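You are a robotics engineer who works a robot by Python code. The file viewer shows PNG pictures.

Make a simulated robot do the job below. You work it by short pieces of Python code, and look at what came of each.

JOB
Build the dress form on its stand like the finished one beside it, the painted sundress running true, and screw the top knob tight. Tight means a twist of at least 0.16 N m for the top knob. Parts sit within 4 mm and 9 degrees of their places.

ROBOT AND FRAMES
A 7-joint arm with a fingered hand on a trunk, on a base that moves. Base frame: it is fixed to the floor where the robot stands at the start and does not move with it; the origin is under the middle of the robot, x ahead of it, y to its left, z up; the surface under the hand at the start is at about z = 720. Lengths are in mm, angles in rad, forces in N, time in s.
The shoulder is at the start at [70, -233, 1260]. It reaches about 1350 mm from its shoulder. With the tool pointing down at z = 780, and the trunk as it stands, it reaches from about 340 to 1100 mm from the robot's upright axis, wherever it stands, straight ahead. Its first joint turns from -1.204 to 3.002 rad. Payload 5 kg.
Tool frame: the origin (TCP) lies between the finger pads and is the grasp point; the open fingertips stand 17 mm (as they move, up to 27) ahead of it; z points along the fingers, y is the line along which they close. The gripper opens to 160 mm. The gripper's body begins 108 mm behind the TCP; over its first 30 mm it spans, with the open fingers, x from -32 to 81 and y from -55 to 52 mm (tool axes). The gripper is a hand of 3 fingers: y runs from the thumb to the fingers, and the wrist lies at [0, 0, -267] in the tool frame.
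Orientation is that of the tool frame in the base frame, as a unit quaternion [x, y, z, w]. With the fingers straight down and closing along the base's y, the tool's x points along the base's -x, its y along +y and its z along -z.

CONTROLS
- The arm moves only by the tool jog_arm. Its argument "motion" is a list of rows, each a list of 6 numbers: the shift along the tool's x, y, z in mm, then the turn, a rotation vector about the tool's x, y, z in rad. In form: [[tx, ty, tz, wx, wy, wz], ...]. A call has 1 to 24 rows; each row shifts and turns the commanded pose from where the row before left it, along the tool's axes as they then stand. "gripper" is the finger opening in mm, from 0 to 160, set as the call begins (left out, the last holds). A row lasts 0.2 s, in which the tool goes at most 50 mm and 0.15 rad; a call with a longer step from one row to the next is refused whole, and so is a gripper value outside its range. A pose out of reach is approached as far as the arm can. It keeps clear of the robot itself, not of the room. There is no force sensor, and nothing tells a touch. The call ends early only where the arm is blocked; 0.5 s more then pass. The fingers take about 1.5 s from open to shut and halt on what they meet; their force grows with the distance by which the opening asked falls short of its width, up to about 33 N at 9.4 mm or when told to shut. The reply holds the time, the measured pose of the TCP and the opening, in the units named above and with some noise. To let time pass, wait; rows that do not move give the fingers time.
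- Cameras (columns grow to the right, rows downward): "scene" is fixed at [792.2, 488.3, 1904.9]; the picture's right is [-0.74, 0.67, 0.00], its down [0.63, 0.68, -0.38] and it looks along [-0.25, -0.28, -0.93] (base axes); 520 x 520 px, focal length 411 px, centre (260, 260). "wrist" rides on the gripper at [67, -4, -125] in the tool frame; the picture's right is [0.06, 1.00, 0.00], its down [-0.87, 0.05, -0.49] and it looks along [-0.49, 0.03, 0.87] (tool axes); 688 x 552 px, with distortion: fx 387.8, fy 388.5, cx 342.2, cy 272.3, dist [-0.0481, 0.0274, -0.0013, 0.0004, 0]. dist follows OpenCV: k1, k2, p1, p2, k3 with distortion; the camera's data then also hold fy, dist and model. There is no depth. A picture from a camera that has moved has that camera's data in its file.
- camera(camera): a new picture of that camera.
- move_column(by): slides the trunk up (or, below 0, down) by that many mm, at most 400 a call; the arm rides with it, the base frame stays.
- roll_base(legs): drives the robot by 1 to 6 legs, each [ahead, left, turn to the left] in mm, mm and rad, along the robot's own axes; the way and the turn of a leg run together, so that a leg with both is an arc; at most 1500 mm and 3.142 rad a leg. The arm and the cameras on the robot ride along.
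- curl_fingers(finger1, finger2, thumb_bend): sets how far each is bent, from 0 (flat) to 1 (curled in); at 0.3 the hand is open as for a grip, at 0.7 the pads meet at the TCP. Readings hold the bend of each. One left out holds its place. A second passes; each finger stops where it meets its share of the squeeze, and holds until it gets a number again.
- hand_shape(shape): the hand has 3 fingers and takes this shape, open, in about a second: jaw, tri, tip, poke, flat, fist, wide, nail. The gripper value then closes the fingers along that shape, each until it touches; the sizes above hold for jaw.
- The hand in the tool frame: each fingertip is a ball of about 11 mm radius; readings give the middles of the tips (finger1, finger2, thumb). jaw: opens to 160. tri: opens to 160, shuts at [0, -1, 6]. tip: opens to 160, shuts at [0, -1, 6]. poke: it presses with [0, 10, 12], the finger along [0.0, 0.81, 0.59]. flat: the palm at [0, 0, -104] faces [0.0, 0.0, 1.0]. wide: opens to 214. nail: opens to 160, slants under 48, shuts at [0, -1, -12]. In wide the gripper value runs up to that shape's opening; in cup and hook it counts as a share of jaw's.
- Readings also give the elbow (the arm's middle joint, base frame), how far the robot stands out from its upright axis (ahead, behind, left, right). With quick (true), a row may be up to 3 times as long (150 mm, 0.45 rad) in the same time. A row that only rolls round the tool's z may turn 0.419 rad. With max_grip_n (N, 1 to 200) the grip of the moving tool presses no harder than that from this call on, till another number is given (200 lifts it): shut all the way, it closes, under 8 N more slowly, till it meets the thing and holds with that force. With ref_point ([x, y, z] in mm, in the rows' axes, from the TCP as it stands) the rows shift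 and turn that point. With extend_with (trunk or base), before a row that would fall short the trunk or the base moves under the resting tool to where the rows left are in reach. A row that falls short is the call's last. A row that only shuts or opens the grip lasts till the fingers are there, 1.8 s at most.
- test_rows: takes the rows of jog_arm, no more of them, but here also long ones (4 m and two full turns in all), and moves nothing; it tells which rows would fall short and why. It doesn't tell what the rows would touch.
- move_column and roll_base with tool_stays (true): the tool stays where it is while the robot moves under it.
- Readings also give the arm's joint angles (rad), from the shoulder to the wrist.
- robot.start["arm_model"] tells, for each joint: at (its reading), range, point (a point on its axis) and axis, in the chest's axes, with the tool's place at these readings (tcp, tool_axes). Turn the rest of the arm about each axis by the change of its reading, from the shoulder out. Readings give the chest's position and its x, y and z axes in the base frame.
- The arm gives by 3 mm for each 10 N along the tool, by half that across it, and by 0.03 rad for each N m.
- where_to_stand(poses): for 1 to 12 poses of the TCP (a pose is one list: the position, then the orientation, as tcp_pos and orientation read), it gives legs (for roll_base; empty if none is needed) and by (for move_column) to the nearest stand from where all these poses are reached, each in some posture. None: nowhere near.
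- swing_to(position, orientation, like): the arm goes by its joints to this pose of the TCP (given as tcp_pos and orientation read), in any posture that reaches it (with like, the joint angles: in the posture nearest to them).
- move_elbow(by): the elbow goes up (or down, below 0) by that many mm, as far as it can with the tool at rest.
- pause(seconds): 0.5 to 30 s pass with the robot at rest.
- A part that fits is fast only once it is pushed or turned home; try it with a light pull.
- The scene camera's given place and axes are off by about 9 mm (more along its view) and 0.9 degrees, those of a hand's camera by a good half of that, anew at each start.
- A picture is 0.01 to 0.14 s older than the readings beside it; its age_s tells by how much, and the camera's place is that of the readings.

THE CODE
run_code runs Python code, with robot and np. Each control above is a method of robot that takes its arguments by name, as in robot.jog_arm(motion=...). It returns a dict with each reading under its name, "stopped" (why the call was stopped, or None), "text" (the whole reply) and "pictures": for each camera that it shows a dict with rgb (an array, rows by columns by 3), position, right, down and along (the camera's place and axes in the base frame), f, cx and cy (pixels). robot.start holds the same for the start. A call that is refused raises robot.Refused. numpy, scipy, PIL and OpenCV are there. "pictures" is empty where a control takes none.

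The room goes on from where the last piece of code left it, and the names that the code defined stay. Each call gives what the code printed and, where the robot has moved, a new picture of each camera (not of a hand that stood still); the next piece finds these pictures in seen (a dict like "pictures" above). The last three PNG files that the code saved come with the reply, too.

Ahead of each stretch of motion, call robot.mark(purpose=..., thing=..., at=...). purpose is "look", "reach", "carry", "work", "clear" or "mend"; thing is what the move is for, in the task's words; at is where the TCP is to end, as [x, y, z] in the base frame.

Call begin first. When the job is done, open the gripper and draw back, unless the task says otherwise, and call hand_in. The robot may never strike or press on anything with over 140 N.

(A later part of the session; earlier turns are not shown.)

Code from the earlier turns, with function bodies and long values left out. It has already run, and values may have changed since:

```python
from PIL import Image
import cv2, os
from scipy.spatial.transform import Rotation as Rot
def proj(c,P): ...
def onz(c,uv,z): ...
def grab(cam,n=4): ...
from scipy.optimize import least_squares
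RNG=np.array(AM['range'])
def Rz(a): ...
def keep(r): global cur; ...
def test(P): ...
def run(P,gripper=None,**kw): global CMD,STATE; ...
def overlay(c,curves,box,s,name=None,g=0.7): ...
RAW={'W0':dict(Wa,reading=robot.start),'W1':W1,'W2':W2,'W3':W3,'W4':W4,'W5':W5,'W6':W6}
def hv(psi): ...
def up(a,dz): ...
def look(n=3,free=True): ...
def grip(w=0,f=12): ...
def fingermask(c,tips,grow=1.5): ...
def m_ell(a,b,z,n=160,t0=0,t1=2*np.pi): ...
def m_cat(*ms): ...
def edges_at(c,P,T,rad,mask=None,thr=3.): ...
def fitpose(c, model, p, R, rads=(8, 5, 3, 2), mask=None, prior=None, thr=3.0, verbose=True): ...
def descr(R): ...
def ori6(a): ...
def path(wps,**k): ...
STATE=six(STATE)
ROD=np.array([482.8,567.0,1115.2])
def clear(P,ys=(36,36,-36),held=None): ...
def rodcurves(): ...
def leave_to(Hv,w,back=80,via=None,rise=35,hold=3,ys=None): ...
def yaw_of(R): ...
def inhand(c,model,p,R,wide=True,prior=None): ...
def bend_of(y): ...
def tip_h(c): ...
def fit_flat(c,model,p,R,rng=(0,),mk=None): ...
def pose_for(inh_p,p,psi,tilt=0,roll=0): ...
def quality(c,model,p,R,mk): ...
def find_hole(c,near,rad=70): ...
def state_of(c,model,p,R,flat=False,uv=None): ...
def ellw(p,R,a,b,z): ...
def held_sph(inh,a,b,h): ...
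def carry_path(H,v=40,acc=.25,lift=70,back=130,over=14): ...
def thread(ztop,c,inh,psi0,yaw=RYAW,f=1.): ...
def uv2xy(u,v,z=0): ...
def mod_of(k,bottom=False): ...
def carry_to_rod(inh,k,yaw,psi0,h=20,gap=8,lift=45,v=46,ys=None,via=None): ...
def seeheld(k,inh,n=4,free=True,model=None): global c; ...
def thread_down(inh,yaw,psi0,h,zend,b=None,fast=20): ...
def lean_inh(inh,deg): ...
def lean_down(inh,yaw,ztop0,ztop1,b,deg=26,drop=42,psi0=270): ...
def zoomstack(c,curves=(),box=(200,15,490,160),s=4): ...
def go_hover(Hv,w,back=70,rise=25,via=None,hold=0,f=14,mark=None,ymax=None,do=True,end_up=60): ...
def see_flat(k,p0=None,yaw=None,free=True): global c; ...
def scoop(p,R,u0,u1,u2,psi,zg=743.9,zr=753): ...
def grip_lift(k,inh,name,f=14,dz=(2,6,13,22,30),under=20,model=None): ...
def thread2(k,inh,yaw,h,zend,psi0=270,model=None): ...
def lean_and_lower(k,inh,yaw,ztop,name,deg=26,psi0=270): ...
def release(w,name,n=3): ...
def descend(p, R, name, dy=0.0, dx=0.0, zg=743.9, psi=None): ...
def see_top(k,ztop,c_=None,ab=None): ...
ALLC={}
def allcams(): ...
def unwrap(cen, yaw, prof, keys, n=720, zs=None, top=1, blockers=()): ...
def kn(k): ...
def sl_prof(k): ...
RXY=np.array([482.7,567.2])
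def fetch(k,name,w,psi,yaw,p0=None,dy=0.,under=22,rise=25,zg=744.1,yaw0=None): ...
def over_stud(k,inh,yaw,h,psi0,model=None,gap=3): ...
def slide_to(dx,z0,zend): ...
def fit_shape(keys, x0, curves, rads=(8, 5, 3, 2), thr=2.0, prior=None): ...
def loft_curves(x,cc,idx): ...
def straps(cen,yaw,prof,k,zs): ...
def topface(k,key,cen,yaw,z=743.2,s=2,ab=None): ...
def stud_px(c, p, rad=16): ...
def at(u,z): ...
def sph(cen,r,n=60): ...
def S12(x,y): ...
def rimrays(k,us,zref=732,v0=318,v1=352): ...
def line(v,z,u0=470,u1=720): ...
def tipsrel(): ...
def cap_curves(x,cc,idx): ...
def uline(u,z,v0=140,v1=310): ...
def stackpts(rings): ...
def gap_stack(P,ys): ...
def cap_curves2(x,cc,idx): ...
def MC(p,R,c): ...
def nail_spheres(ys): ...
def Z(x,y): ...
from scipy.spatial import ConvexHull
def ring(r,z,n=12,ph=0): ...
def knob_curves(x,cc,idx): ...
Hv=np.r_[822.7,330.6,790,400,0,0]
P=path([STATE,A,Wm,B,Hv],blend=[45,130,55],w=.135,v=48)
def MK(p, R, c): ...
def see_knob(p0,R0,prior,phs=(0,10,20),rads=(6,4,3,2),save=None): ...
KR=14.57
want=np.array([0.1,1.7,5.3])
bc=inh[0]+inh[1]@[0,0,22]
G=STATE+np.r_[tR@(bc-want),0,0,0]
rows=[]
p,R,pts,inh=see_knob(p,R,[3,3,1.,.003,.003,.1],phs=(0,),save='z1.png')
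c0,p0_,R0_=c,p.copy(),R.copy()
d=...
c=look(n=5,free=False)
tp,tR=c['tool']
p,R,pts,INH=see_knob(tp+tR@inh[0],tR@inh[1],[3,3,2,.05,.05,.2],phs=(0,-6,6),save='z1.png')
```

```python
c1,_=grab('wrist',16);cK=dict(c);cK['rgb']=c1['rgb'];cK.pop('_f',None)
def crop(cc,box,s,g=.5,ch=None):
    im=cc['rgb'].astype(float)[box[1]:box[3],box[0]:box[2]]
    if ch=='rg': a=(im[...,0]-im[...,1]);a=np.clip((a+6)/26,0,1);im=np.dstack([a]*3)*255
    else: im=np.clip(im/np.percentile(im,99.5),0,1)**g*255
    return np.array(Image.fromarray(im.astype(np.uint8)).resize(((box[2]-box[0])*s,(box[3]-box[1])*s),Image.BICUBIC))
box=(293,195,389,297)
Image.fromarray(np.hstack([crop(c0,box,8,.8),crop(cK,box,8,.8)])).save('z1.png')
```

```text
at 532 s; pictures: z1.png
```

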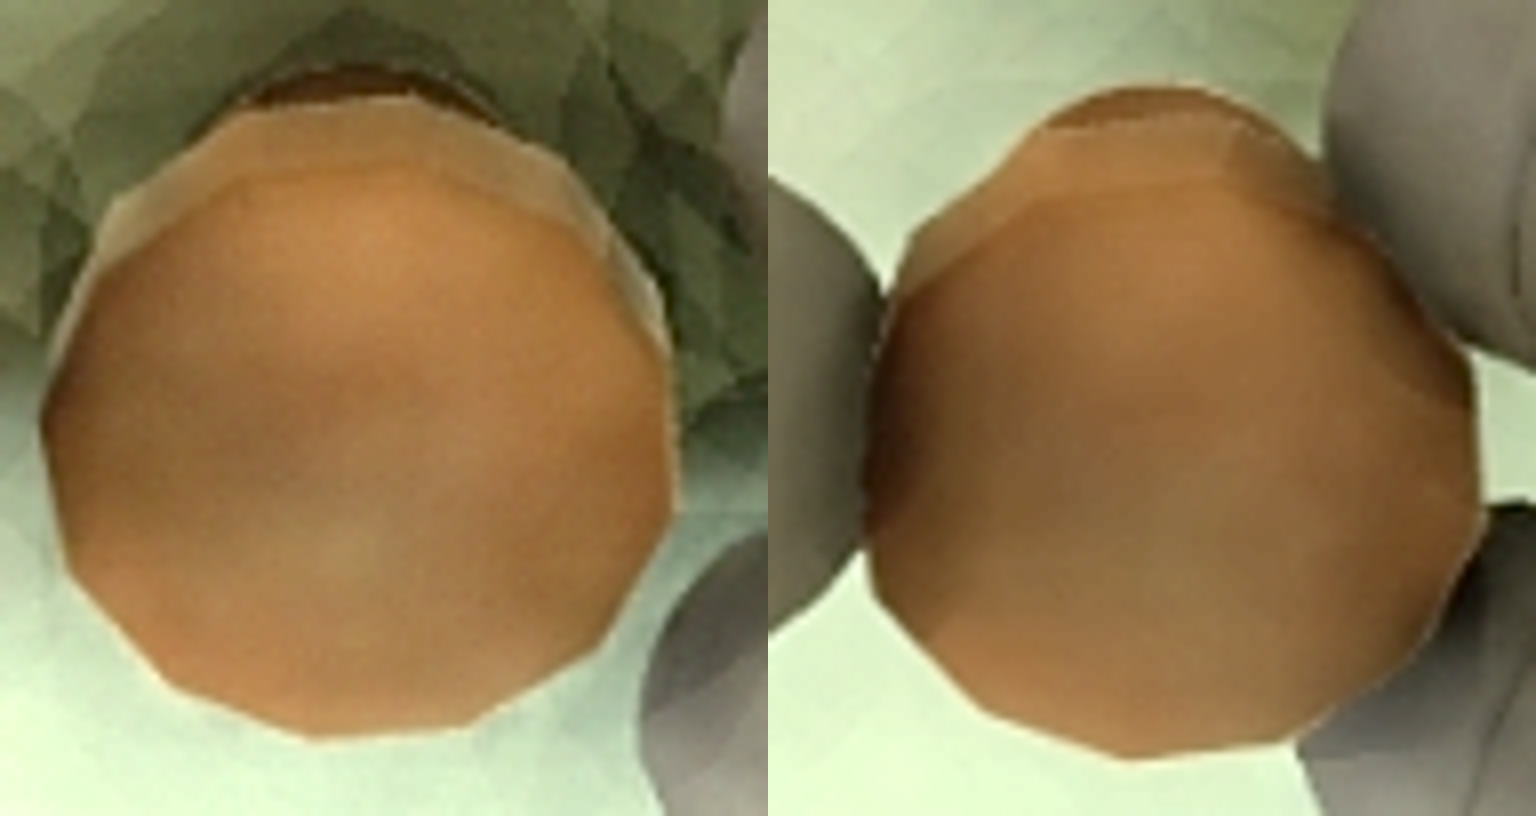

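```python
def B8(x,y): return np.array([box[0]+(x+.5)/8-.5,box[1]+(y+.5)/8-.5])
topL=[(40,422),(66,572),(171,688),(316,743),(472,726),(600,647),(679,513)];botL=[(244,111),(413,96),(112,205),(565,160),(660,288)];footL=[(372,63),(300,75),(445,82),(250,98)]
topR=[(107,597),(218,714),(361,763),(522,742),(716,510),(703,354)];botR=[(272,128),(144,233),(465,114)];footR=[(389,85),(330,95),(290,116),(450,97),(495,124),(520,146)]
def resid(cc,p_,R_,r,z1,z2,rs,top,bot,foot):
    o=[]
    for pts_,z in((top,z2),(bot,z1)):
        U=proj(cc,ring(r,z)@R_.T+p_)
        for a in pts_: d=U-B8(*a);o+=list(d[np.argmin((d**2).sum(1))])
    U=proj(cc,ring(rs,0,720)@R_.T+p_)
    for a in foot:
        d=np.linalg.norm(U-B8(*a),axis=1);cen=U.mean(0);o.append(d.min()*np.sign(np.linalg.norm(B8(*a)-cen)-np.linalg.norm(U[d.argmin()]-cen)))
    return np.array(o)
s=least_squares(lambda x:np.r_[resid(c0,np.r_[x[:2],724.],Rz(x[2]),x[3],x[4],27.5,x[5],topL,botL,footL)],[*p0_[:2],np.radians(4.6),14.7,16.6,10],loss='soft_l1',f_scale=.3,diff_step=None);xl=s.x;print(xl.round(2),np.abs(s.fun).round(1))
t0,R0t=c0['tool'];inh0=(R0t.T@(np.r_[xl[:2],724.]-t0),R0t.T@Rz(xl[2]));print('before',inh0[0].round(2))
tp,tR=cK['tool']
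def f(x):
    R_=Rot.from_rotvec(x[3:]).as_matrix()@inh0[1];return np.r_[resid(cK,tp+tR@(inh0[0]+x[:3]),tR@R_,xl[3],xl[4],27.5,xl[5],topR,botR,footR),x[2]/1.]
s=least_squares(f,np.array([0,1.,0,0,0,-.03]),loss='soft_l1',f_scale=.3,x_scale=[1,1,1,.02,.02,.02]);x=s.x;print(x[:3].round(2),np.degrees(x[3:]).round(1),np.abs(s.fun).round(1))
INH=(inh0[0]+x[:3],Rot.from_rotvec(x[3:]).as_matrix()@inh0[1]);print('foot in tool',INH[0].round(2),'axis',INH[1][:,2].round(3),'band',(INH[0]+INH[1]@[0,0,22]).round(2))
KR,KZ1,KRS=xl[3],xl[4],xl[5]
```

```text
[822.7 329.1   0.1  14.9  18.8   9.7] [0.2 0.1 0.2 0.1 0.6 0.2 0.2 0.1 0.3 0.2 0.9 0.1 0.2 0.1 0.3 0.3 0.  0.  0.4 0.  0.1 0.1 0.5 0.4 0.  0.1 0.1 0.3]
before [ 0.2  1.3 27.9]
[-1.4  1.2 -0. ] [ 1.5 -1.8 -2. ] [0.1 0.1 0.6 0.5 0.3 0.3 0.  0.4 0.6 0.4 0.3 0.8 0.1 0.7 0.1 0.2 3.6 0.5 0.4 0.2 0.2 0.3 0.1 0.1 0. ]
foot in tool [-1.1  2.5 27.8] axis [ 0.  0. -1.] band [-0.5  3.   5.8]
at 532 s; pictures: none, as the robot has not moved
```

```python
print(RNG[-1])
def knob_pose(psi,zfoot,pt=None,xy=None):
    pt=INH[0] if pt is None else pt;a=np.r_[0,0,0,psi,0,0];a[:3]=np.r_[RXY if xy is None else xy,zfoot]-ori6(a)@pt;return a
H=knob_pose(460,ROD[2]+9)
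A=STATE+[-25,-22,60,0,0,0]
Wm=np.r_[560,370,1130,432,0,0]
Wb=H+[25,-75,16,-10,0,0]
P=path([STATE,A,Wm,Wb,H],blend=[45,130,60],w=.13,v=44,acc=.3,v_end=.25)
held=np.array([np.r_[INH[0]+[0,0,-8],10.5],np.r_[INH[0]+[0,0,-22],15]])
cl=clear(P,(21,21,-21),held);t=test(P)['text'];print(len(P),cl,t[:260]);print(P.round())
```

```text
[-3.  3.]
18 {'rod': (6.5, 17), 'stack': (20.7, 17), 'model': (34.0, 5), 'back': (57.7, 0), 'right': (547.6, 2), 'floor': (39.8, 0)} every row is in reach
fingertips at the last pose, as now bent (base frame): [[496.0, 586.0, 1145.0], [502.0, 557.0, 1146.0], [458.0, 564.0, 1147.0]]
[[ 818.  327.  794.  400.    0.    0.]
 [ 808.  320.  816.  400.    0.    0.]
 [ 790.  314.  849.  401.    0.    0.]
 [ 764.  318.  883.  404.    0.    0.]
 [ 738.  324.  915.  408.    0.    0.]
 [ 711.  331.  947.  412.    0.    0.]
 [ 685.  338.  980.  415.    0.    0.]
 [ 658.  345. 1012.  419.    0.    0.]
 [ 631.  352. 1044.  422.    0.    0.]
 [ 605.  362. 1075.  426.    0.    0.]
 [ 578.  377. 1105.  431.    0.    0.]
 [ 553.  399. 1131.  436.    0.    0.]
 [ 533.  431. 1149.  441.    0.    0.]
 [ 516.  468. 1158.  446.    0.    0.]
 [ 501.  508. 1161.  452.    0.    0.]
 [ 490.  537. 1158.  456.    0.    0.]
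 [ 483.  557. 1154.  459.    0.    0.]
 [ 480.  567. 1152.  460.    0.    0.]]
at 532 s; pictures: scene, wrist
```

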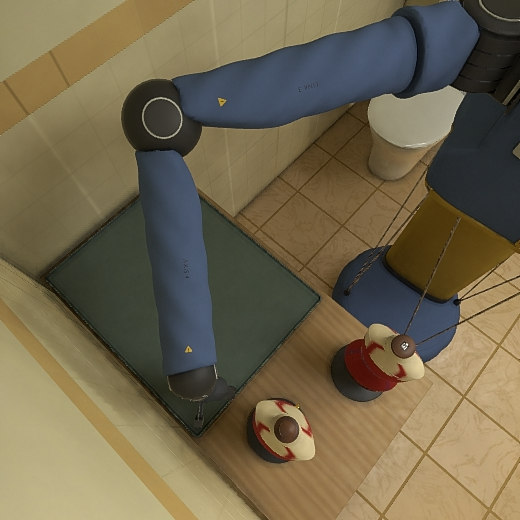

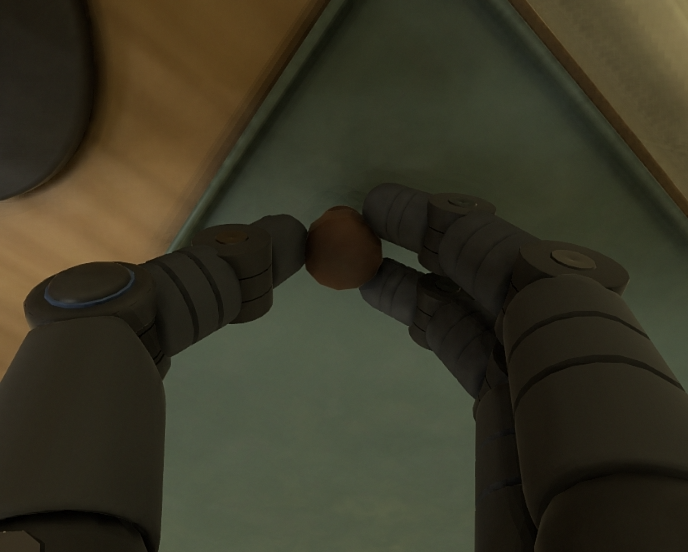

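```python
A=STATE+[-25,-32,60,0,0,0];Wm=np.r_[555,335,1125,430,0,0]
P=path([STATE,A,Wm,Wb,H],blend=[45,130,60],w=.13,v=44,acc=.3,v_end=.25)
cl=clear(P,(21,21,-21),held);t=test(P)['text'];print(len(P),cl,t[:60]);assert 'every row' in t and cl['model'][0]>42
robot.mark(purpose='carry',thing='top knob',at=H[:3].tolist())
run(P)
c=look(n=10);tp,tR=c['tool']
def MCo(p,R,c):
    e=R.T@(c['position']-p);Pt,Tt=m_ell(23.,23.,-4.,200);Pb,Tb=m_ell(23.,23.,-12.,200)
    n=Pb*[1,1,0]/23.;v=e-Pb;v/=np.linalg.norm(v,axis=1)[:,None];d=(n*v).sum(1)
    return m_cat((Pt[d<-.05],Tt[d<-.05]),(Pb[d>.05],Tb[d>.05]))
def knobcurves(p_,R_): return np.vstack([ring(KR,27.5,12),ring(KR,KZ1,12),ring(KRS,0,40)])@R_.T+p_
def see_cap(pk,Rk,save='z1.png',zs=.0):
    mk=fingermask(c,cur['fingertips'],1).copy()
    U=proj(c,np.vstack([ring(KR+1.3,27.5),ring(KR+1.3,KZ1),ring(KRS+1.3,0),ring(8,34)])@Rk.T+pk);cv2.fillConvexPoly(mk,U[ConvexHull(U).vertices].round().astype(np.int32),255)
    pc,Rc,pts=fitpose(c,MCo,np.r_[RXY,1101.5],Rz(0),rads=(6,4,3,2),mask=mk,thr=2,prior=[4,4,zs or 3,.001,.001,.001])
    if save:
        u=proj(c,pk)[0].astype(int);overlay(c,[(pts,(255,0,0)),(knobcurves(pk,Rk),(0,255,0))]+rodcurves()[-1:],(u[0]-80,u[1]-80,u[0]+80,u[1]+80),6,save,g=.6)
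    print('cap',pc.round(2),'knob foot',pk.round(2),'foot-cap',(pk-pc).round(2));return pc
pk,Rk=tp+tR@INH[0],tR@INH[1]
pc=see_cap(pk,Rk)
```

```text
18 {'rod': (6.5, 17), 'stack': (20.7, 17), 'model': (54.0, 5), 'back': (57.8, 0), 'right': (537.5, 2), 'floor': (39.6, 0)} every row is in reach
fingertips at the last pose, as now be
t 535.9 pos [ 479.   567.9 1153.7] err [-1.   0.9  1.7] rot err mrad [-0.2  2.8  2.4] w 18.2 q [2.168, 0.403, -1.918, 2.358, -1.119, 0.318, -2.81] elbow [549.1, 180.1, 1676.3]
W211 pose err [-1.2  0.9  1.7] [0.3 1.4 2.7] tips [[15.3, 19.8, 6.7], [-14.8, 20.7, 5.6], [0.0, -20.6, 5.3]]
fit n 78 med 0.05 inl 0.99 sd [0.  0.1 0.5 0.1 0.1 0.1]
cap [ 481.9  566.5 1101.8] knob foot [ 481.4  567.3 1125.9] foot-cap [-0.5  0.8 24.1]
at 536 s; pictures: scene, wrist, z1.png
```

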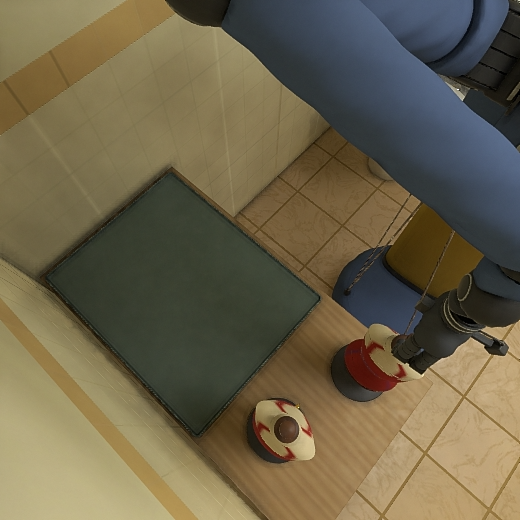

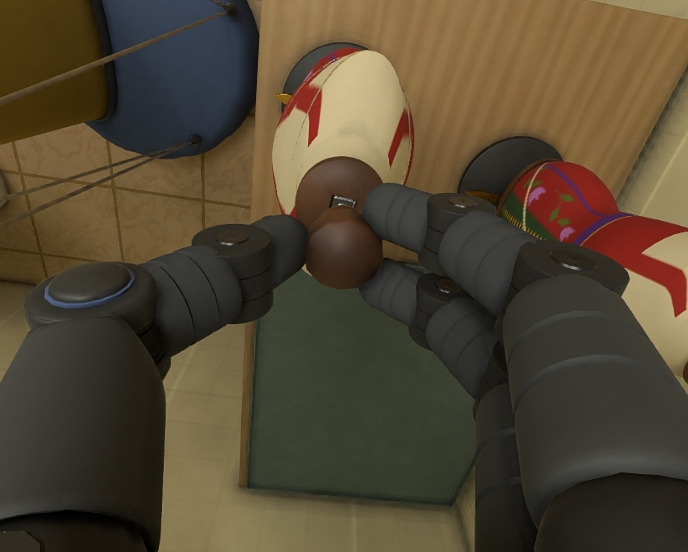

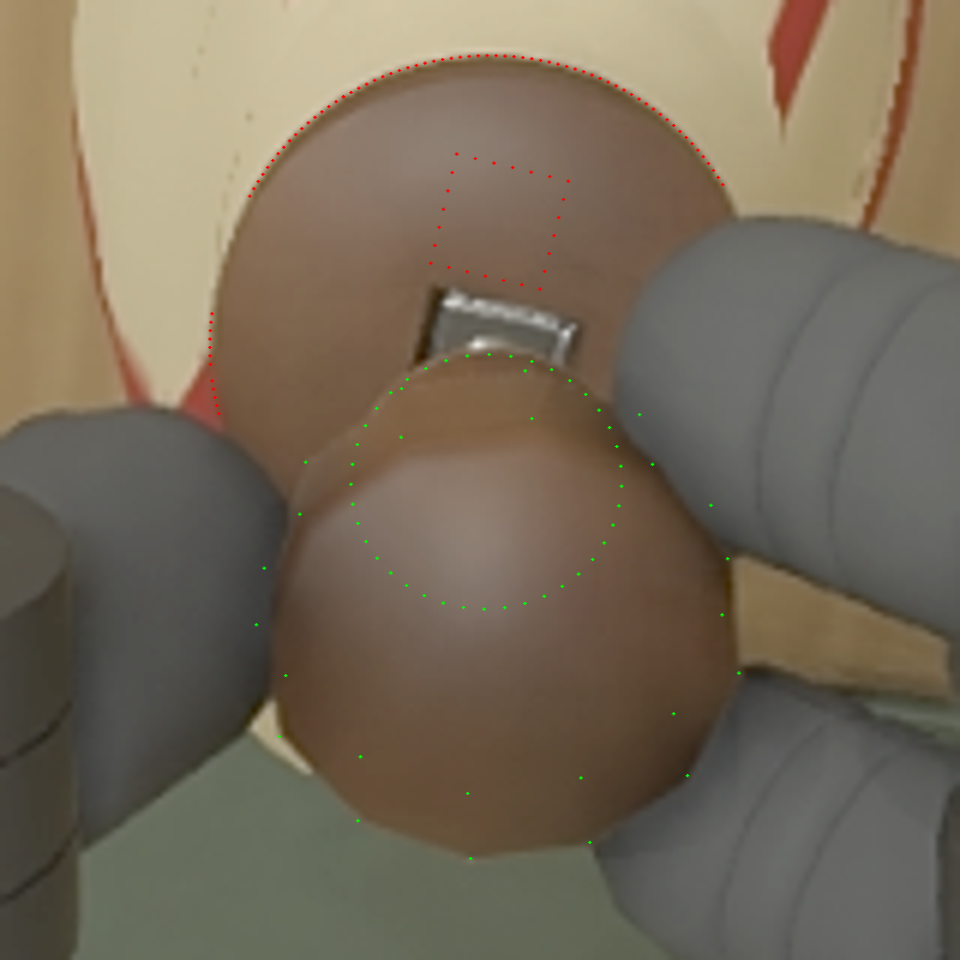

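```python
allcams();cc=ALLC['W207']
pc7,R7,pts=fitpose(cc,MC,np.array([482.8,567.2,1101.6]),Rz(0),rads=(3,2),mask=cc['mk'],thr=2,prior=[2,2,3,.003,.003,.1])
g_=cc['rgb'].astype(float).mean(2);u=proj(cc,ROD[None])[0];ys,xs=np.mgrid[int(u[1])-4:int(u[1])+12,int(u[0])-10:int(u[0])+10];w_=g_[ys,xs];m=w_>w_.max()*.85
ud=np.array([[xs[m].mean(),ys[m].mean()]]);print(m.sum(),ud,u)
for zt in(1115.2,1116):print(zt,onz(cc,ud,zt)[0]-pc7)
# the rod's square in the present picture
u=proj(c,pk)[0].astype(int);x0,y0=u[0]-80,u[1]-80
e=np.vstack([onz(c,np.array([[x0+(x+.5)/6-.5,y0+(y+.5)/6-.5]]),1099.4+pc[2]-1101.6) for x,y in((448,296),(574,325))]);print(e,e.mean(0)[0]-pc[0])
overlay(cc,rodcurves()+[(pts,(255,0,0))],(300,230,370,300),12,'z1.png',g=.6);
```

```text
fit n 224 med 0.09 inl 0.94 sd [0.  0.  0.1 0.1 0.1 0.6]
93 [[332.4 285.9]] [334.2 286.2]
1115.2 [ 0.3  0.3 13.6]
1116 [ 0.8  0.2 14.4]
[[ 477.2  571.6 1099.6]
 [ 487.7  571.7 1099.6]] 0.5315282734073321
at 536 s; pictures: z1.png
```

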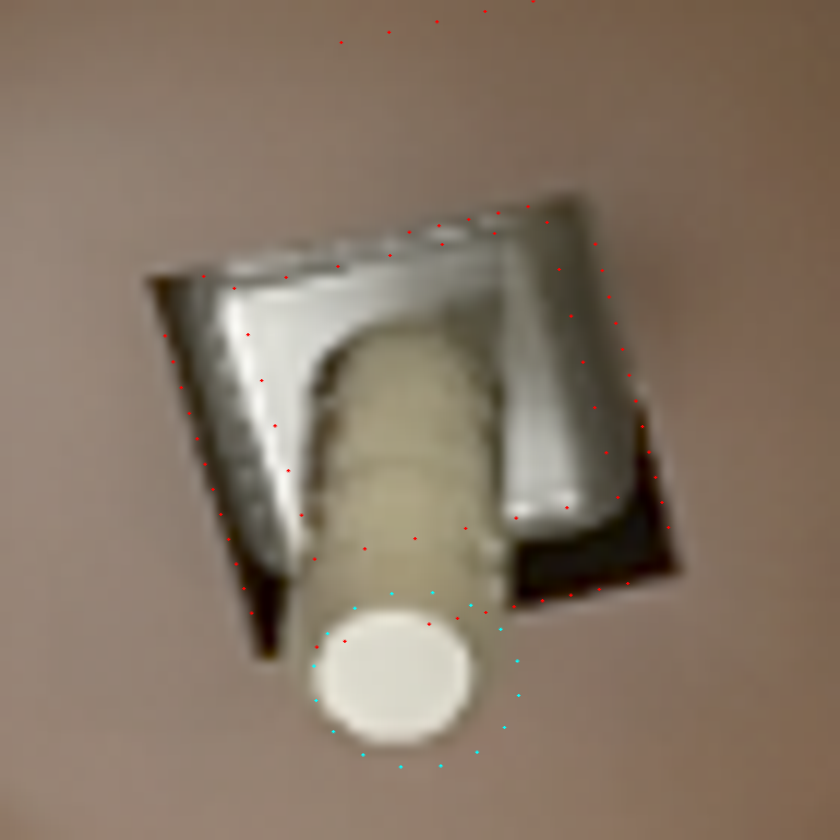

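```python
SOFF=np.array([.45,.3])
G=STATE+[.9,-.5,-12.8,0,0,0];d=STATE[2]-G[2];rows=[]
for f,g in((.8,.25),(1,.55),(1,.78),(1,.92),(1,1.)):
    a=STATE+(G-STATE)*f;a[2]=STATE[2]-d*g;rows.append(a)
robot.mark(purpose='carry',thing='top knob',at=G[:3].tolist())
run(np.array(rows))
c=look(n=10,free=False);tp,tR=c['tool'];pk,Rk=tp+tR@INH[0],tR@INH[1]
pc=see_cap(pk,Rk)
```

```text
t 537.2 pos [ 479.4  567.2 1141. ] err [-1.5  0.7  1.8] rot err mrad [-0.2  2.8  2.4] w 18.2 q [2.147, 0.401, -1.929, 2.36, -1.117, 0.29, -2.812] elbow [557.3, 182.5, 1669.7]
W212 pose err [-1.5  0.6  1.4] [-0.5  3.1  2.4] tips [[15.3, 19.8, 6.7], [-14.8, 20.7, 5.6], [0.0, -20.6, 5.3]]
fit n 68 med 0.05 inl 1.00 sd [0.  0.2 0.7 0.1 0.1 0.1]
cap [ 481.9  566.2 1102.2] knob foot [ 481.9  566.4 1112.8] foot-cap [ 0.1  0.2 10.6]
at 537 s; pictures: scene, wrist, z1.png
```

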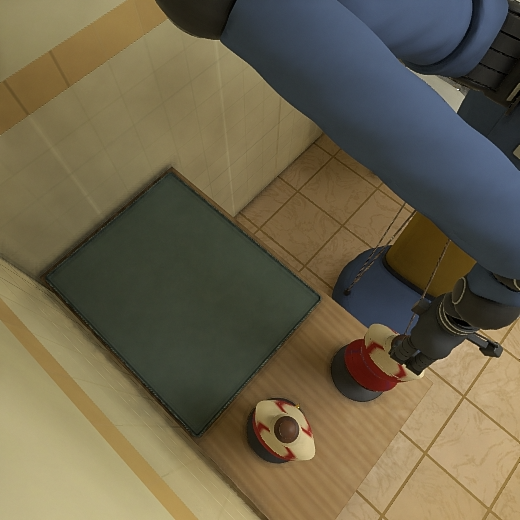

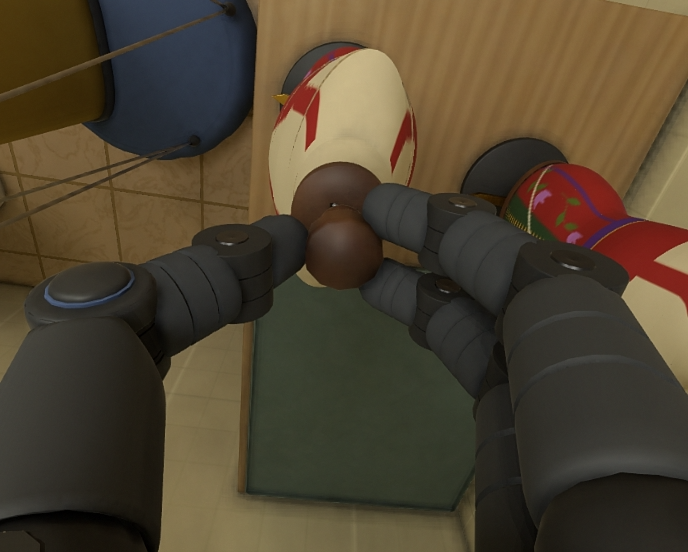

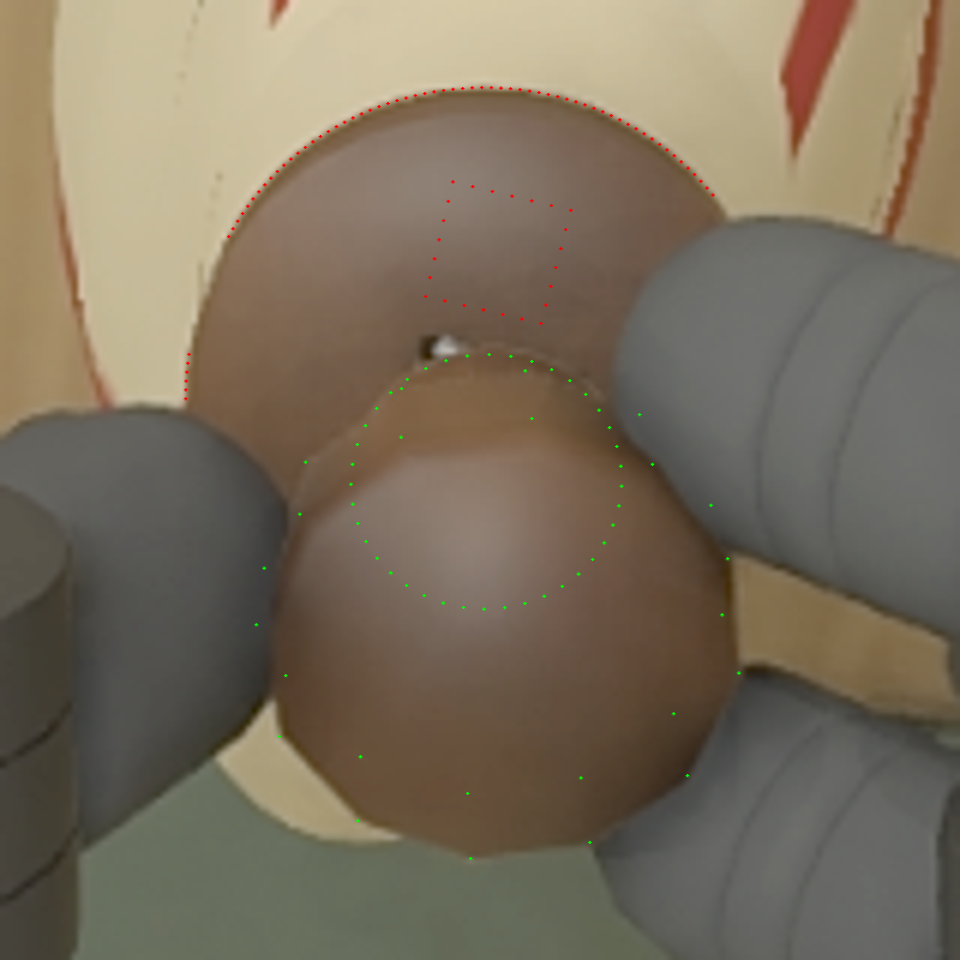

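```python
G=STATE+[.2,0,-3.5,0,0,0]
robot.mark(purpose='carry',thing='top knob',at=G[:3].tolist())
run(np.array([STATE+(G-STATE)*f for f in(.4,.75,1)]))
cprev=c
c=look(n=10,free=False);tp,tR=c['tool'];pk,Rk=tp+tR@INH[0],tR@INH[1]
pc=see_cap(pk,Rk)
def shift_knob(a,b,bx=(315,215,372,290)):
    A_=a['rgb'].astype(np.float32).mean(2)[bx[1]:bx[3],bx[0]:bx[2]];B_=b['rgb'].astype(np.float32).mean(2)[bx[1]:bx[3],bx[0]:bx[2]]
    W=np.eye(2,3,dtype=np.float32);_,W=cv2.findTransformECC(A_,B_,W,cv2.MOTION_TRANSLATION,(3,100,1e-6),None,1);return W[:,2].round(2)
print('knob shift px',shift_knob(cprev,c))
```

```text
t 537.9 pos [ 479.   567.3 1136.1] err [-2.1  0.8  0.4] rot err mrad [1.  4.3 2.4] w 18.2 q [2.142, 0.4, -1.932, 2.358, -1.117, 0.283, -2.813] elbow [557.3, 183.5, 1666.0]
W213 pose err [-1.6  1.   0.4] [0.3 3.2 2.6] tips [[15.3, 19.8, 6.7], [-14.8, 20.7, 5.6], [0.0, -20.6, 5.3]]
fit n 64 med 0.04 inl 1.00 sd [0.  0.2 0.8 0.1 0.1 0.1]
cap [ 481.4  566.7 1101. ] knob foot [ 482.1  566.8 1108.3] foot-cap [0.7 0.1 7.3]
knob shift px [0.4 0.5]
at 538 s; pictures: scene, wrist, z1.png
```

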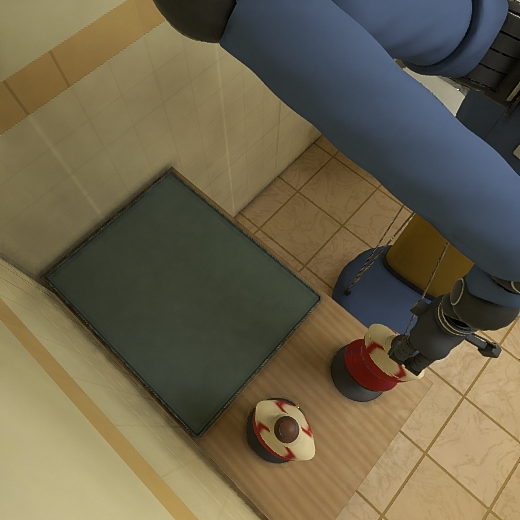

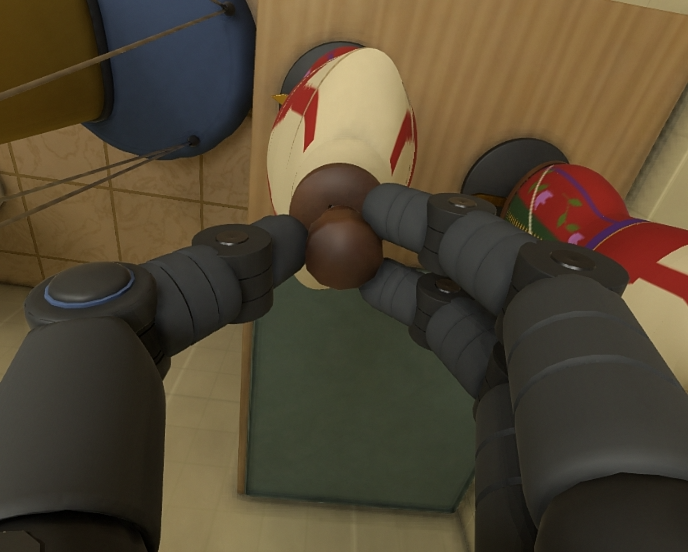

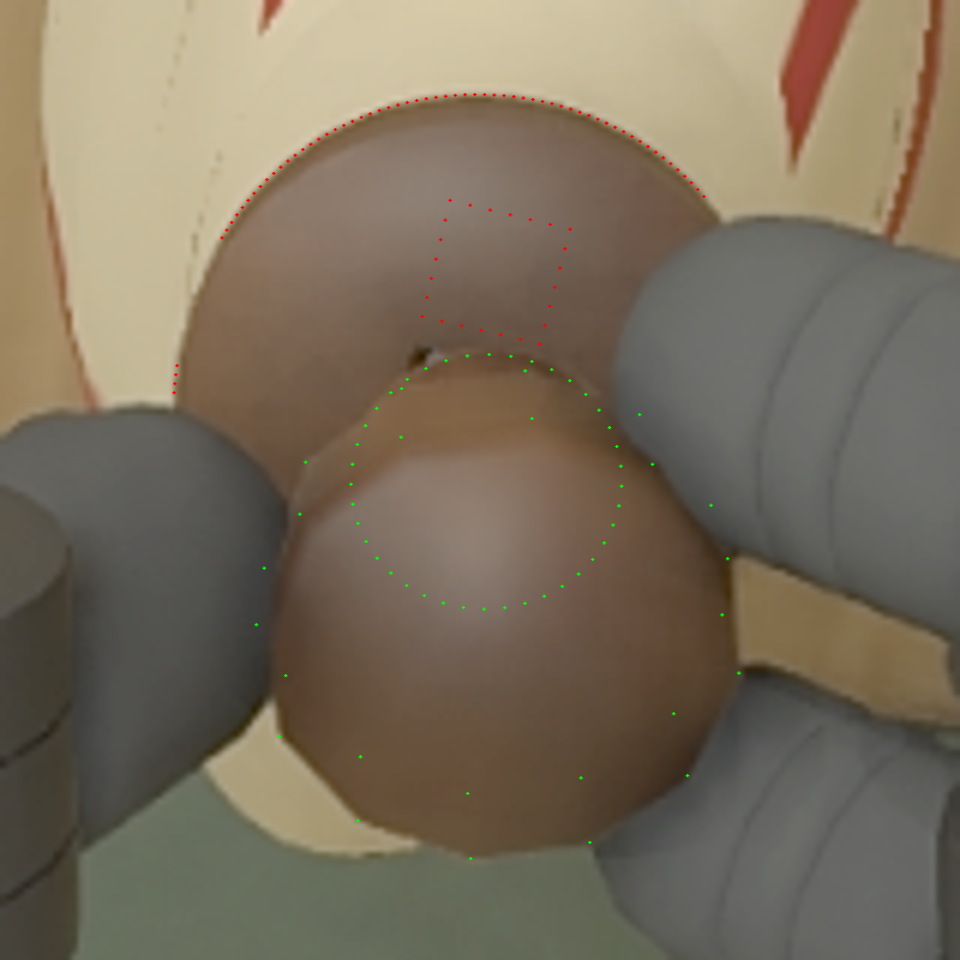

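```python
G=STATE+[-.1,0,-3.5,0,0,0]
robot.mark(purpose='carry',thing='top knob',at=G[:3].tolist())
run(np.array([STATE+(G-STATE)*f for f in(.4,.75,1)]))
cprev=c
c=look(n=10,free=False);tp,tR=c['tool'];pk,Rk=tp+tR@INH[0],tR@INH[1]
pc=see_cap(pk,Rk)
print('knob shift px',shift_knob(cprev,c,(322,262,362,294)))
```

```text
t 538.6 pos [ 480.6  566.9 1133.2] err [-0.4  0.4  1. ] rot err mrad [1.  4.3 2.4] w 18.4 q [2.136, 0.4, -1.936, 2.36, -1.117, 0.276, -2.813] elbow [561.4, 183.9, 1662.6]
W214 pose err [-0.5  0.5  1.6] [0.6 4.3 2.6] tips [[14.8, 19.7, 7.2], [-15.4, 19.8, 6.0], [0.0, -20.6, 5.3]]
fit n 62 med 0.04 inl 1.00 sd [0.  0.2 0.8 0.1 0.1 0.1]
cap [ 482.7  566.5 1101.1] knob foot [ 483.   566.3 1106. ] foot-cap [ 0.3 -0.1  4.9]
knob shift px [0.8 1.2]
at 539 s; pictures: scene, wrist, z1.png
```

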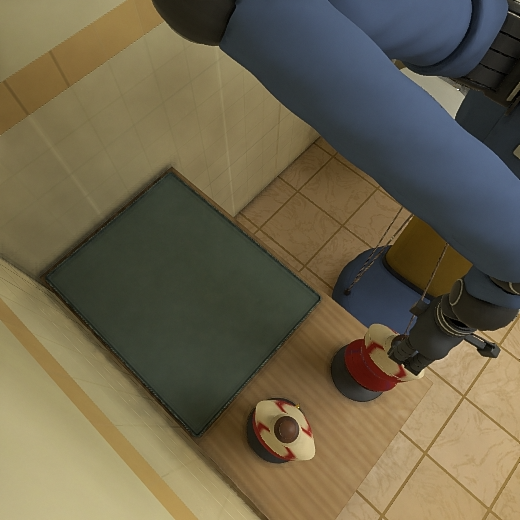

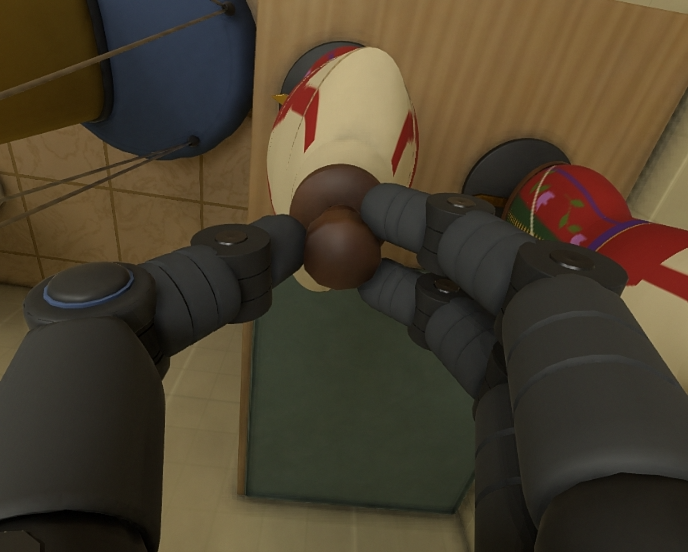

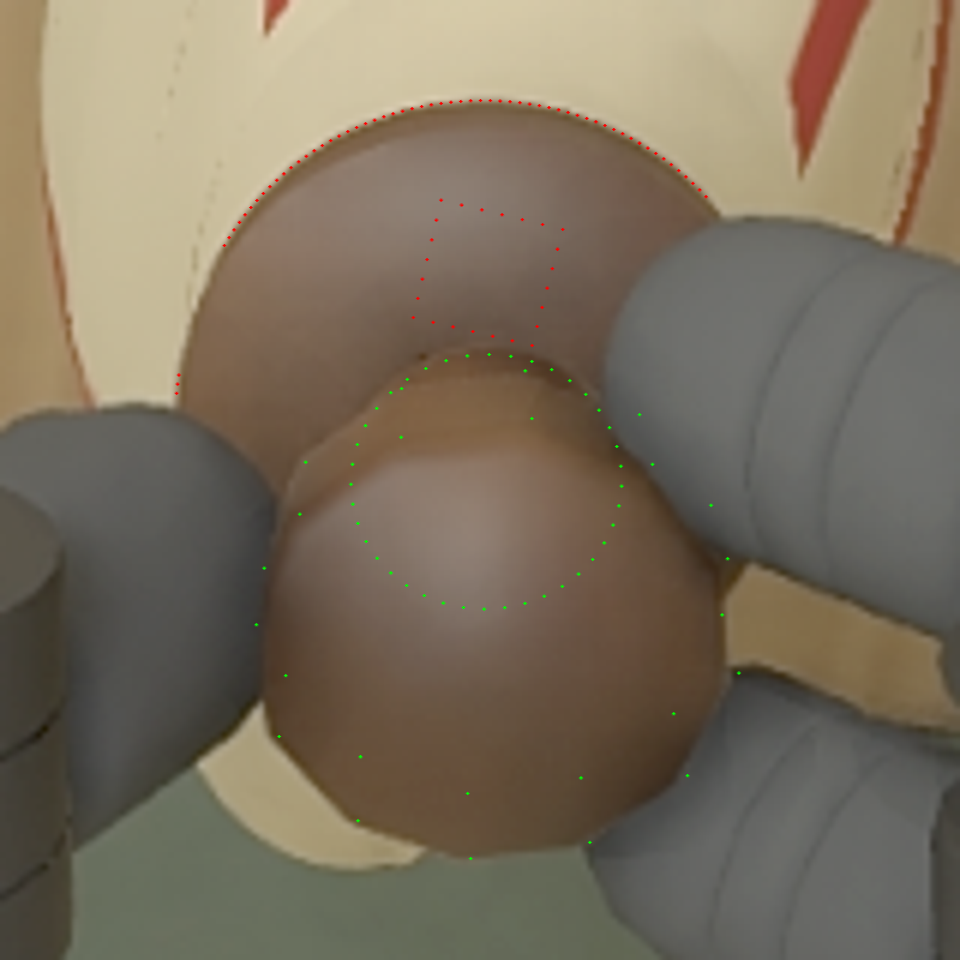

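```python
def twist(dpsi,dz,ref,step=.3,ramp=(.4,.75),**kw):
    # turn about the upright line through ref (tool axes); dpsi<0 is clockwise seen from above
    tot=abs(np.radians(dpsi));n=1
    while True:
        sp=np.ones(n)
        for i,f in enumerate(ramp):
            if i<n: sp[i]=min(sp[i],f);sp[n-1-i]=min(sp[n-1-i],f)
        if sp.sum()*step>=tot:break
        n+=1
    fr=np.cumsum(sp)/sp.sum();cen=STATE[:3]+ori6(STATE)@ref;rows=[]
    for f in fr:
        a=STATE.copy();a[3]+=dpsi*f;a[:3]=cen-ori6(a)@ref+[0,0,dz*f];rows.append(a)
    return np.array(rows)
REF=np.array([-.6,2.4,0])
P=twist(-325,-1.6,REF);t=test(P)['text'];print(len(P),t[:200],clear(P,(21,21,-21))['model'])
assert 'every row' in t and len(P)<=24
robot.mark(purpose='work',thing='top knob',at=P[-1,:3].tolist())
cprev=c
try: run(P,max_grip_n=14)
except robot.Refused as e:
    print('refused',e);run(P,max_grip_n=14,quick=True)
c=look(n=10,free=False);tp,tR=c['tool'];pk,Rk=tp+tR@INH[0],tR@INH[1]
pc=see_cap(pk,Rk)
```

```text
21 every row is in reach
fingertips at the last pose, as now bent (base frame): [[483.0, 590.0, 1123.0], [505.0, 569.0, 1124.0], [465.0, 551.0, 1125.0]] (162.0, 11)
t 543.3 pos [ 479.6  566.3 1133.4] err [-1.7  1.2  2.8] rot err mrad [ 2.2 -5.2 -3.1] w 18.6 q [2.07, 0.421, -1.864, 2.363, -1.196, 0.257, 2.864] elbow [574.2, 174.9, 1632.8]
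W215 pose err [-1.6  1.   2.6] [ 1.8 -3.9 -4.2] tips [[14.8, 19.3, 5.6], [-15.4, 19.8, 6.0], [0.0, -20.6, 5.3]]
fit n 63 med 0.05 inl 1.00 sd [0.1 0.1 0.9 0.1 0.1 0.1]
cap [ 482.   566.9 1101.5] knob foot [ 482.4  567.  1105.4] foot-cap [0.5 0.1 3.9]
at 543 s; pictures: scene, wrist, z1.png
```

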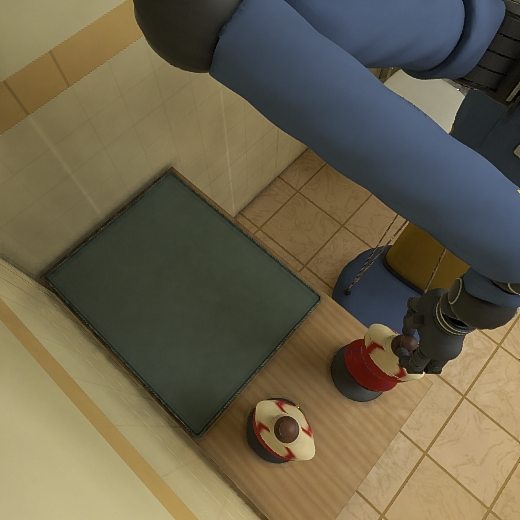

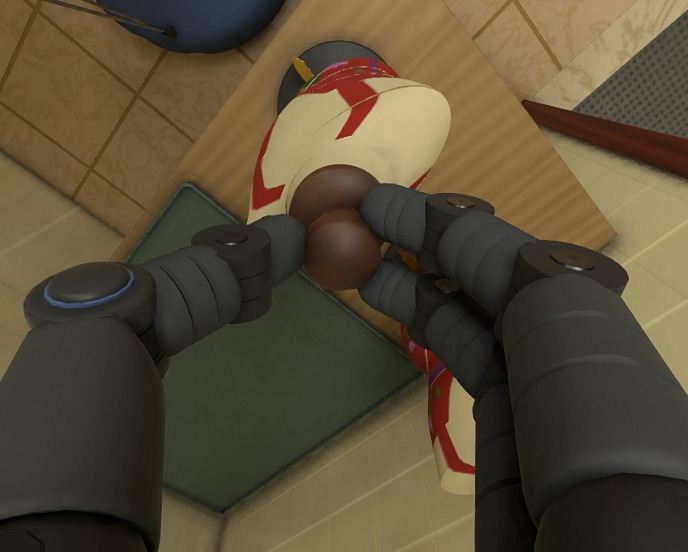

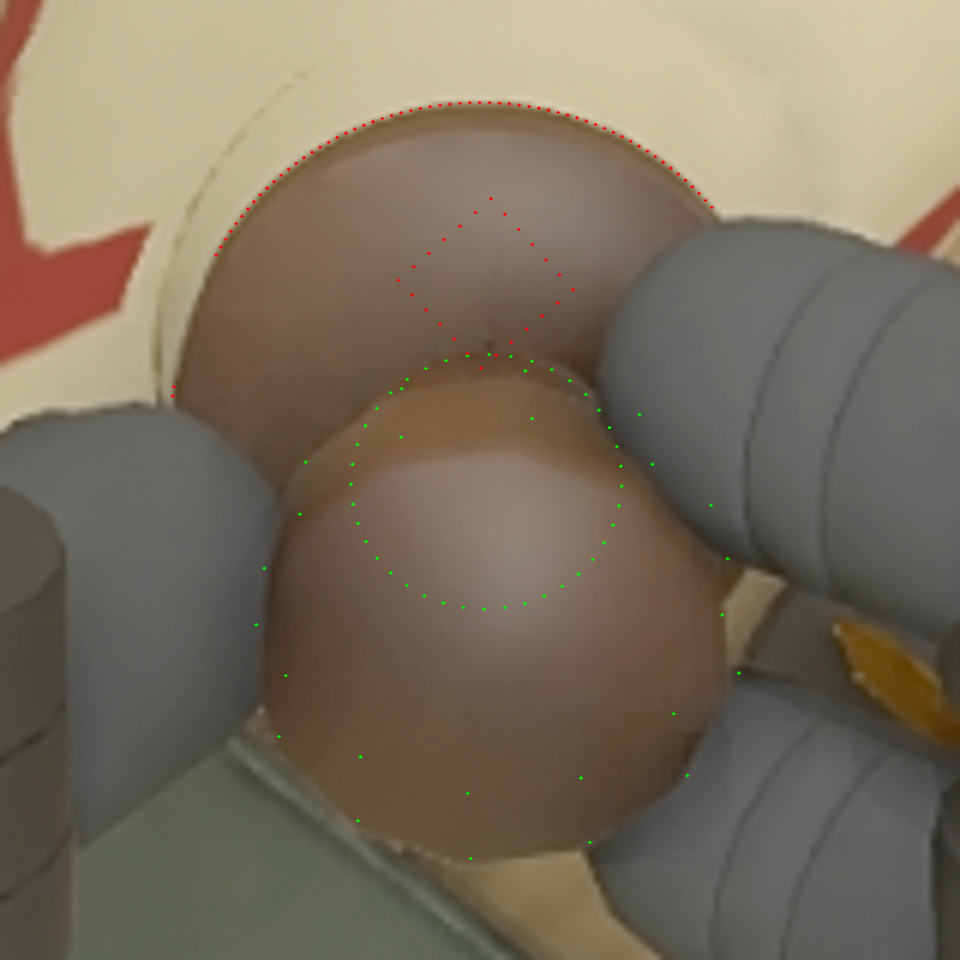

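```python
def knob_height(cc,tips,ph0=None,save=None,z0=4.,verbose=True):
    # cap, neck and shoulders give the camera's place; the knob's head gives its height on the stud's axis
    tp,tR=cc['tool'];mk0=fingermask(cc,tips,1);mk=mk0.copy()
    U=proj(cc,np.vstack([ring(KR+1.5,27.5),ring(KR+1.5,KZ1),ring(KRS+1.5,0),ring(8,34)])+np.r_[RXY,1101.6+z0]);cv2.fillConvexPoly(mk,U[ConvexHull(U).vertices].round().astype(np.int32),255)
    pc,_,pts=fitpose(cc,MCo,np.r_[RXY,1101.5],Rz(0),rads=(6,4,3,2),mask=mk,thr=2,prior=[4,4,1.,.001,.001,.001],verbose=False)
    def MH(p,R,c_):
        V=np.vstack([ring(KR,KZ1),ring(KR,27.5)]);hv_=ConvexHull(proj(c_,V@R.T+p)).vertices;P_=[];T_=[]
        for a,b in zip(hv_,np.roll(hv_,-1)):
            if a>=12 and b>=12:
                for f in np.linspace(.12,.88,12):P_.append(V[a]*(1-f)+V[b]*f);T_.append((V[b]-V[a])/np.linalg.norm(V[b]-V[a]))
        return np.array(P_),np.array(T_)
    best=None
    for ph in(np.arange(0,30,6) if ph0 is None else [ph0]):
        p_,R_,pk_=fitpose(cc,MH,pc+np.r_[SOFF,z0],Rz(np.radians(ph)),rads=(4,3,2,1.5),mask=mk0,thr=1.5,prior=[.05,.05,5,.001,.001,.2],verbose=False)
        P_,T_=MH(p_,R_,cc);E,N,ok=edges_at(cc,P_@R_.T+p_,T_@R_.T,1.5,mk0,1.5);d=np.abs(((proj(cc,P_@R_.T+p_)-E)*N).sum(1))[ok];sc=np.exp(-(d/.3)**2).sum()
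        if best is None or sc>best[0]:best=(sc,p_,R_,P_@R_.T+p_,int(ok.sum()))
    sc,p_,R_,pk_,n=best;psi=np.degrees(np.arctan2(tR[1,0],tR[0,0]))
    if verbose:print(cc['name'],'score %.0f of %d'%(sc,n),'cap',pc.round(1),'foot over cap %.2f'%(p_[2]-pc[2]),'phase %.1f'%(yaw_of(R_)%30),'rel hand %.1f'%((yaw_of(R_)-psi)%30),'band in tool',(tR.T@(p_+[0,0,23.2]-tp)).round(1))
    if save:
        u=proj(cc,p_+[0,0,10])[0].astype(int);overlay(cc,[(pts,(255,0,0)),(pk_,(0,255,0))],(u[0]-80,u[1]-80,u[0]+80,u[1]+80),6,save,g=.6)
    return p_,R_,pc
allcams()
for k in('W212','W213','W214','W215'): knob_height(ALLC[k],RAW[k]['reading']['fingertips'],z0={'W212':10.6,'W213':7.}.get(k,4.5),save='z%d.png'%(1+(k=='W215')))
```

```text
W212 score 19 of 38 cap [ 481.9  566.1 1102. ] foot over cap 9.53 phase 9.5 rel hand 29.4 band in tool [-1.2  2.9  5.9]
W213 score 13 of 32 cap [ 481.4  566.8 1101.2] foot over cap 6.30 phase 10.6 rel hand 0.4 band in tool [-0.8  2.3  5.4]
W214 score 29 of 41 cap [ 482.7  566.5 1101.3] foot over cap 4.93 phase 7.1 rel hand 27.0 band in tool [-0.6  2.6  4.4]
W215 score 25 of 36 cap [ 482.   566.9 1101.5] foot over cap 3.96 phase 11.5 rel hand 26.7 band in tool [-1.   2.8  4.5]
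at 543 s; pictures: z1.png, z2.png
```

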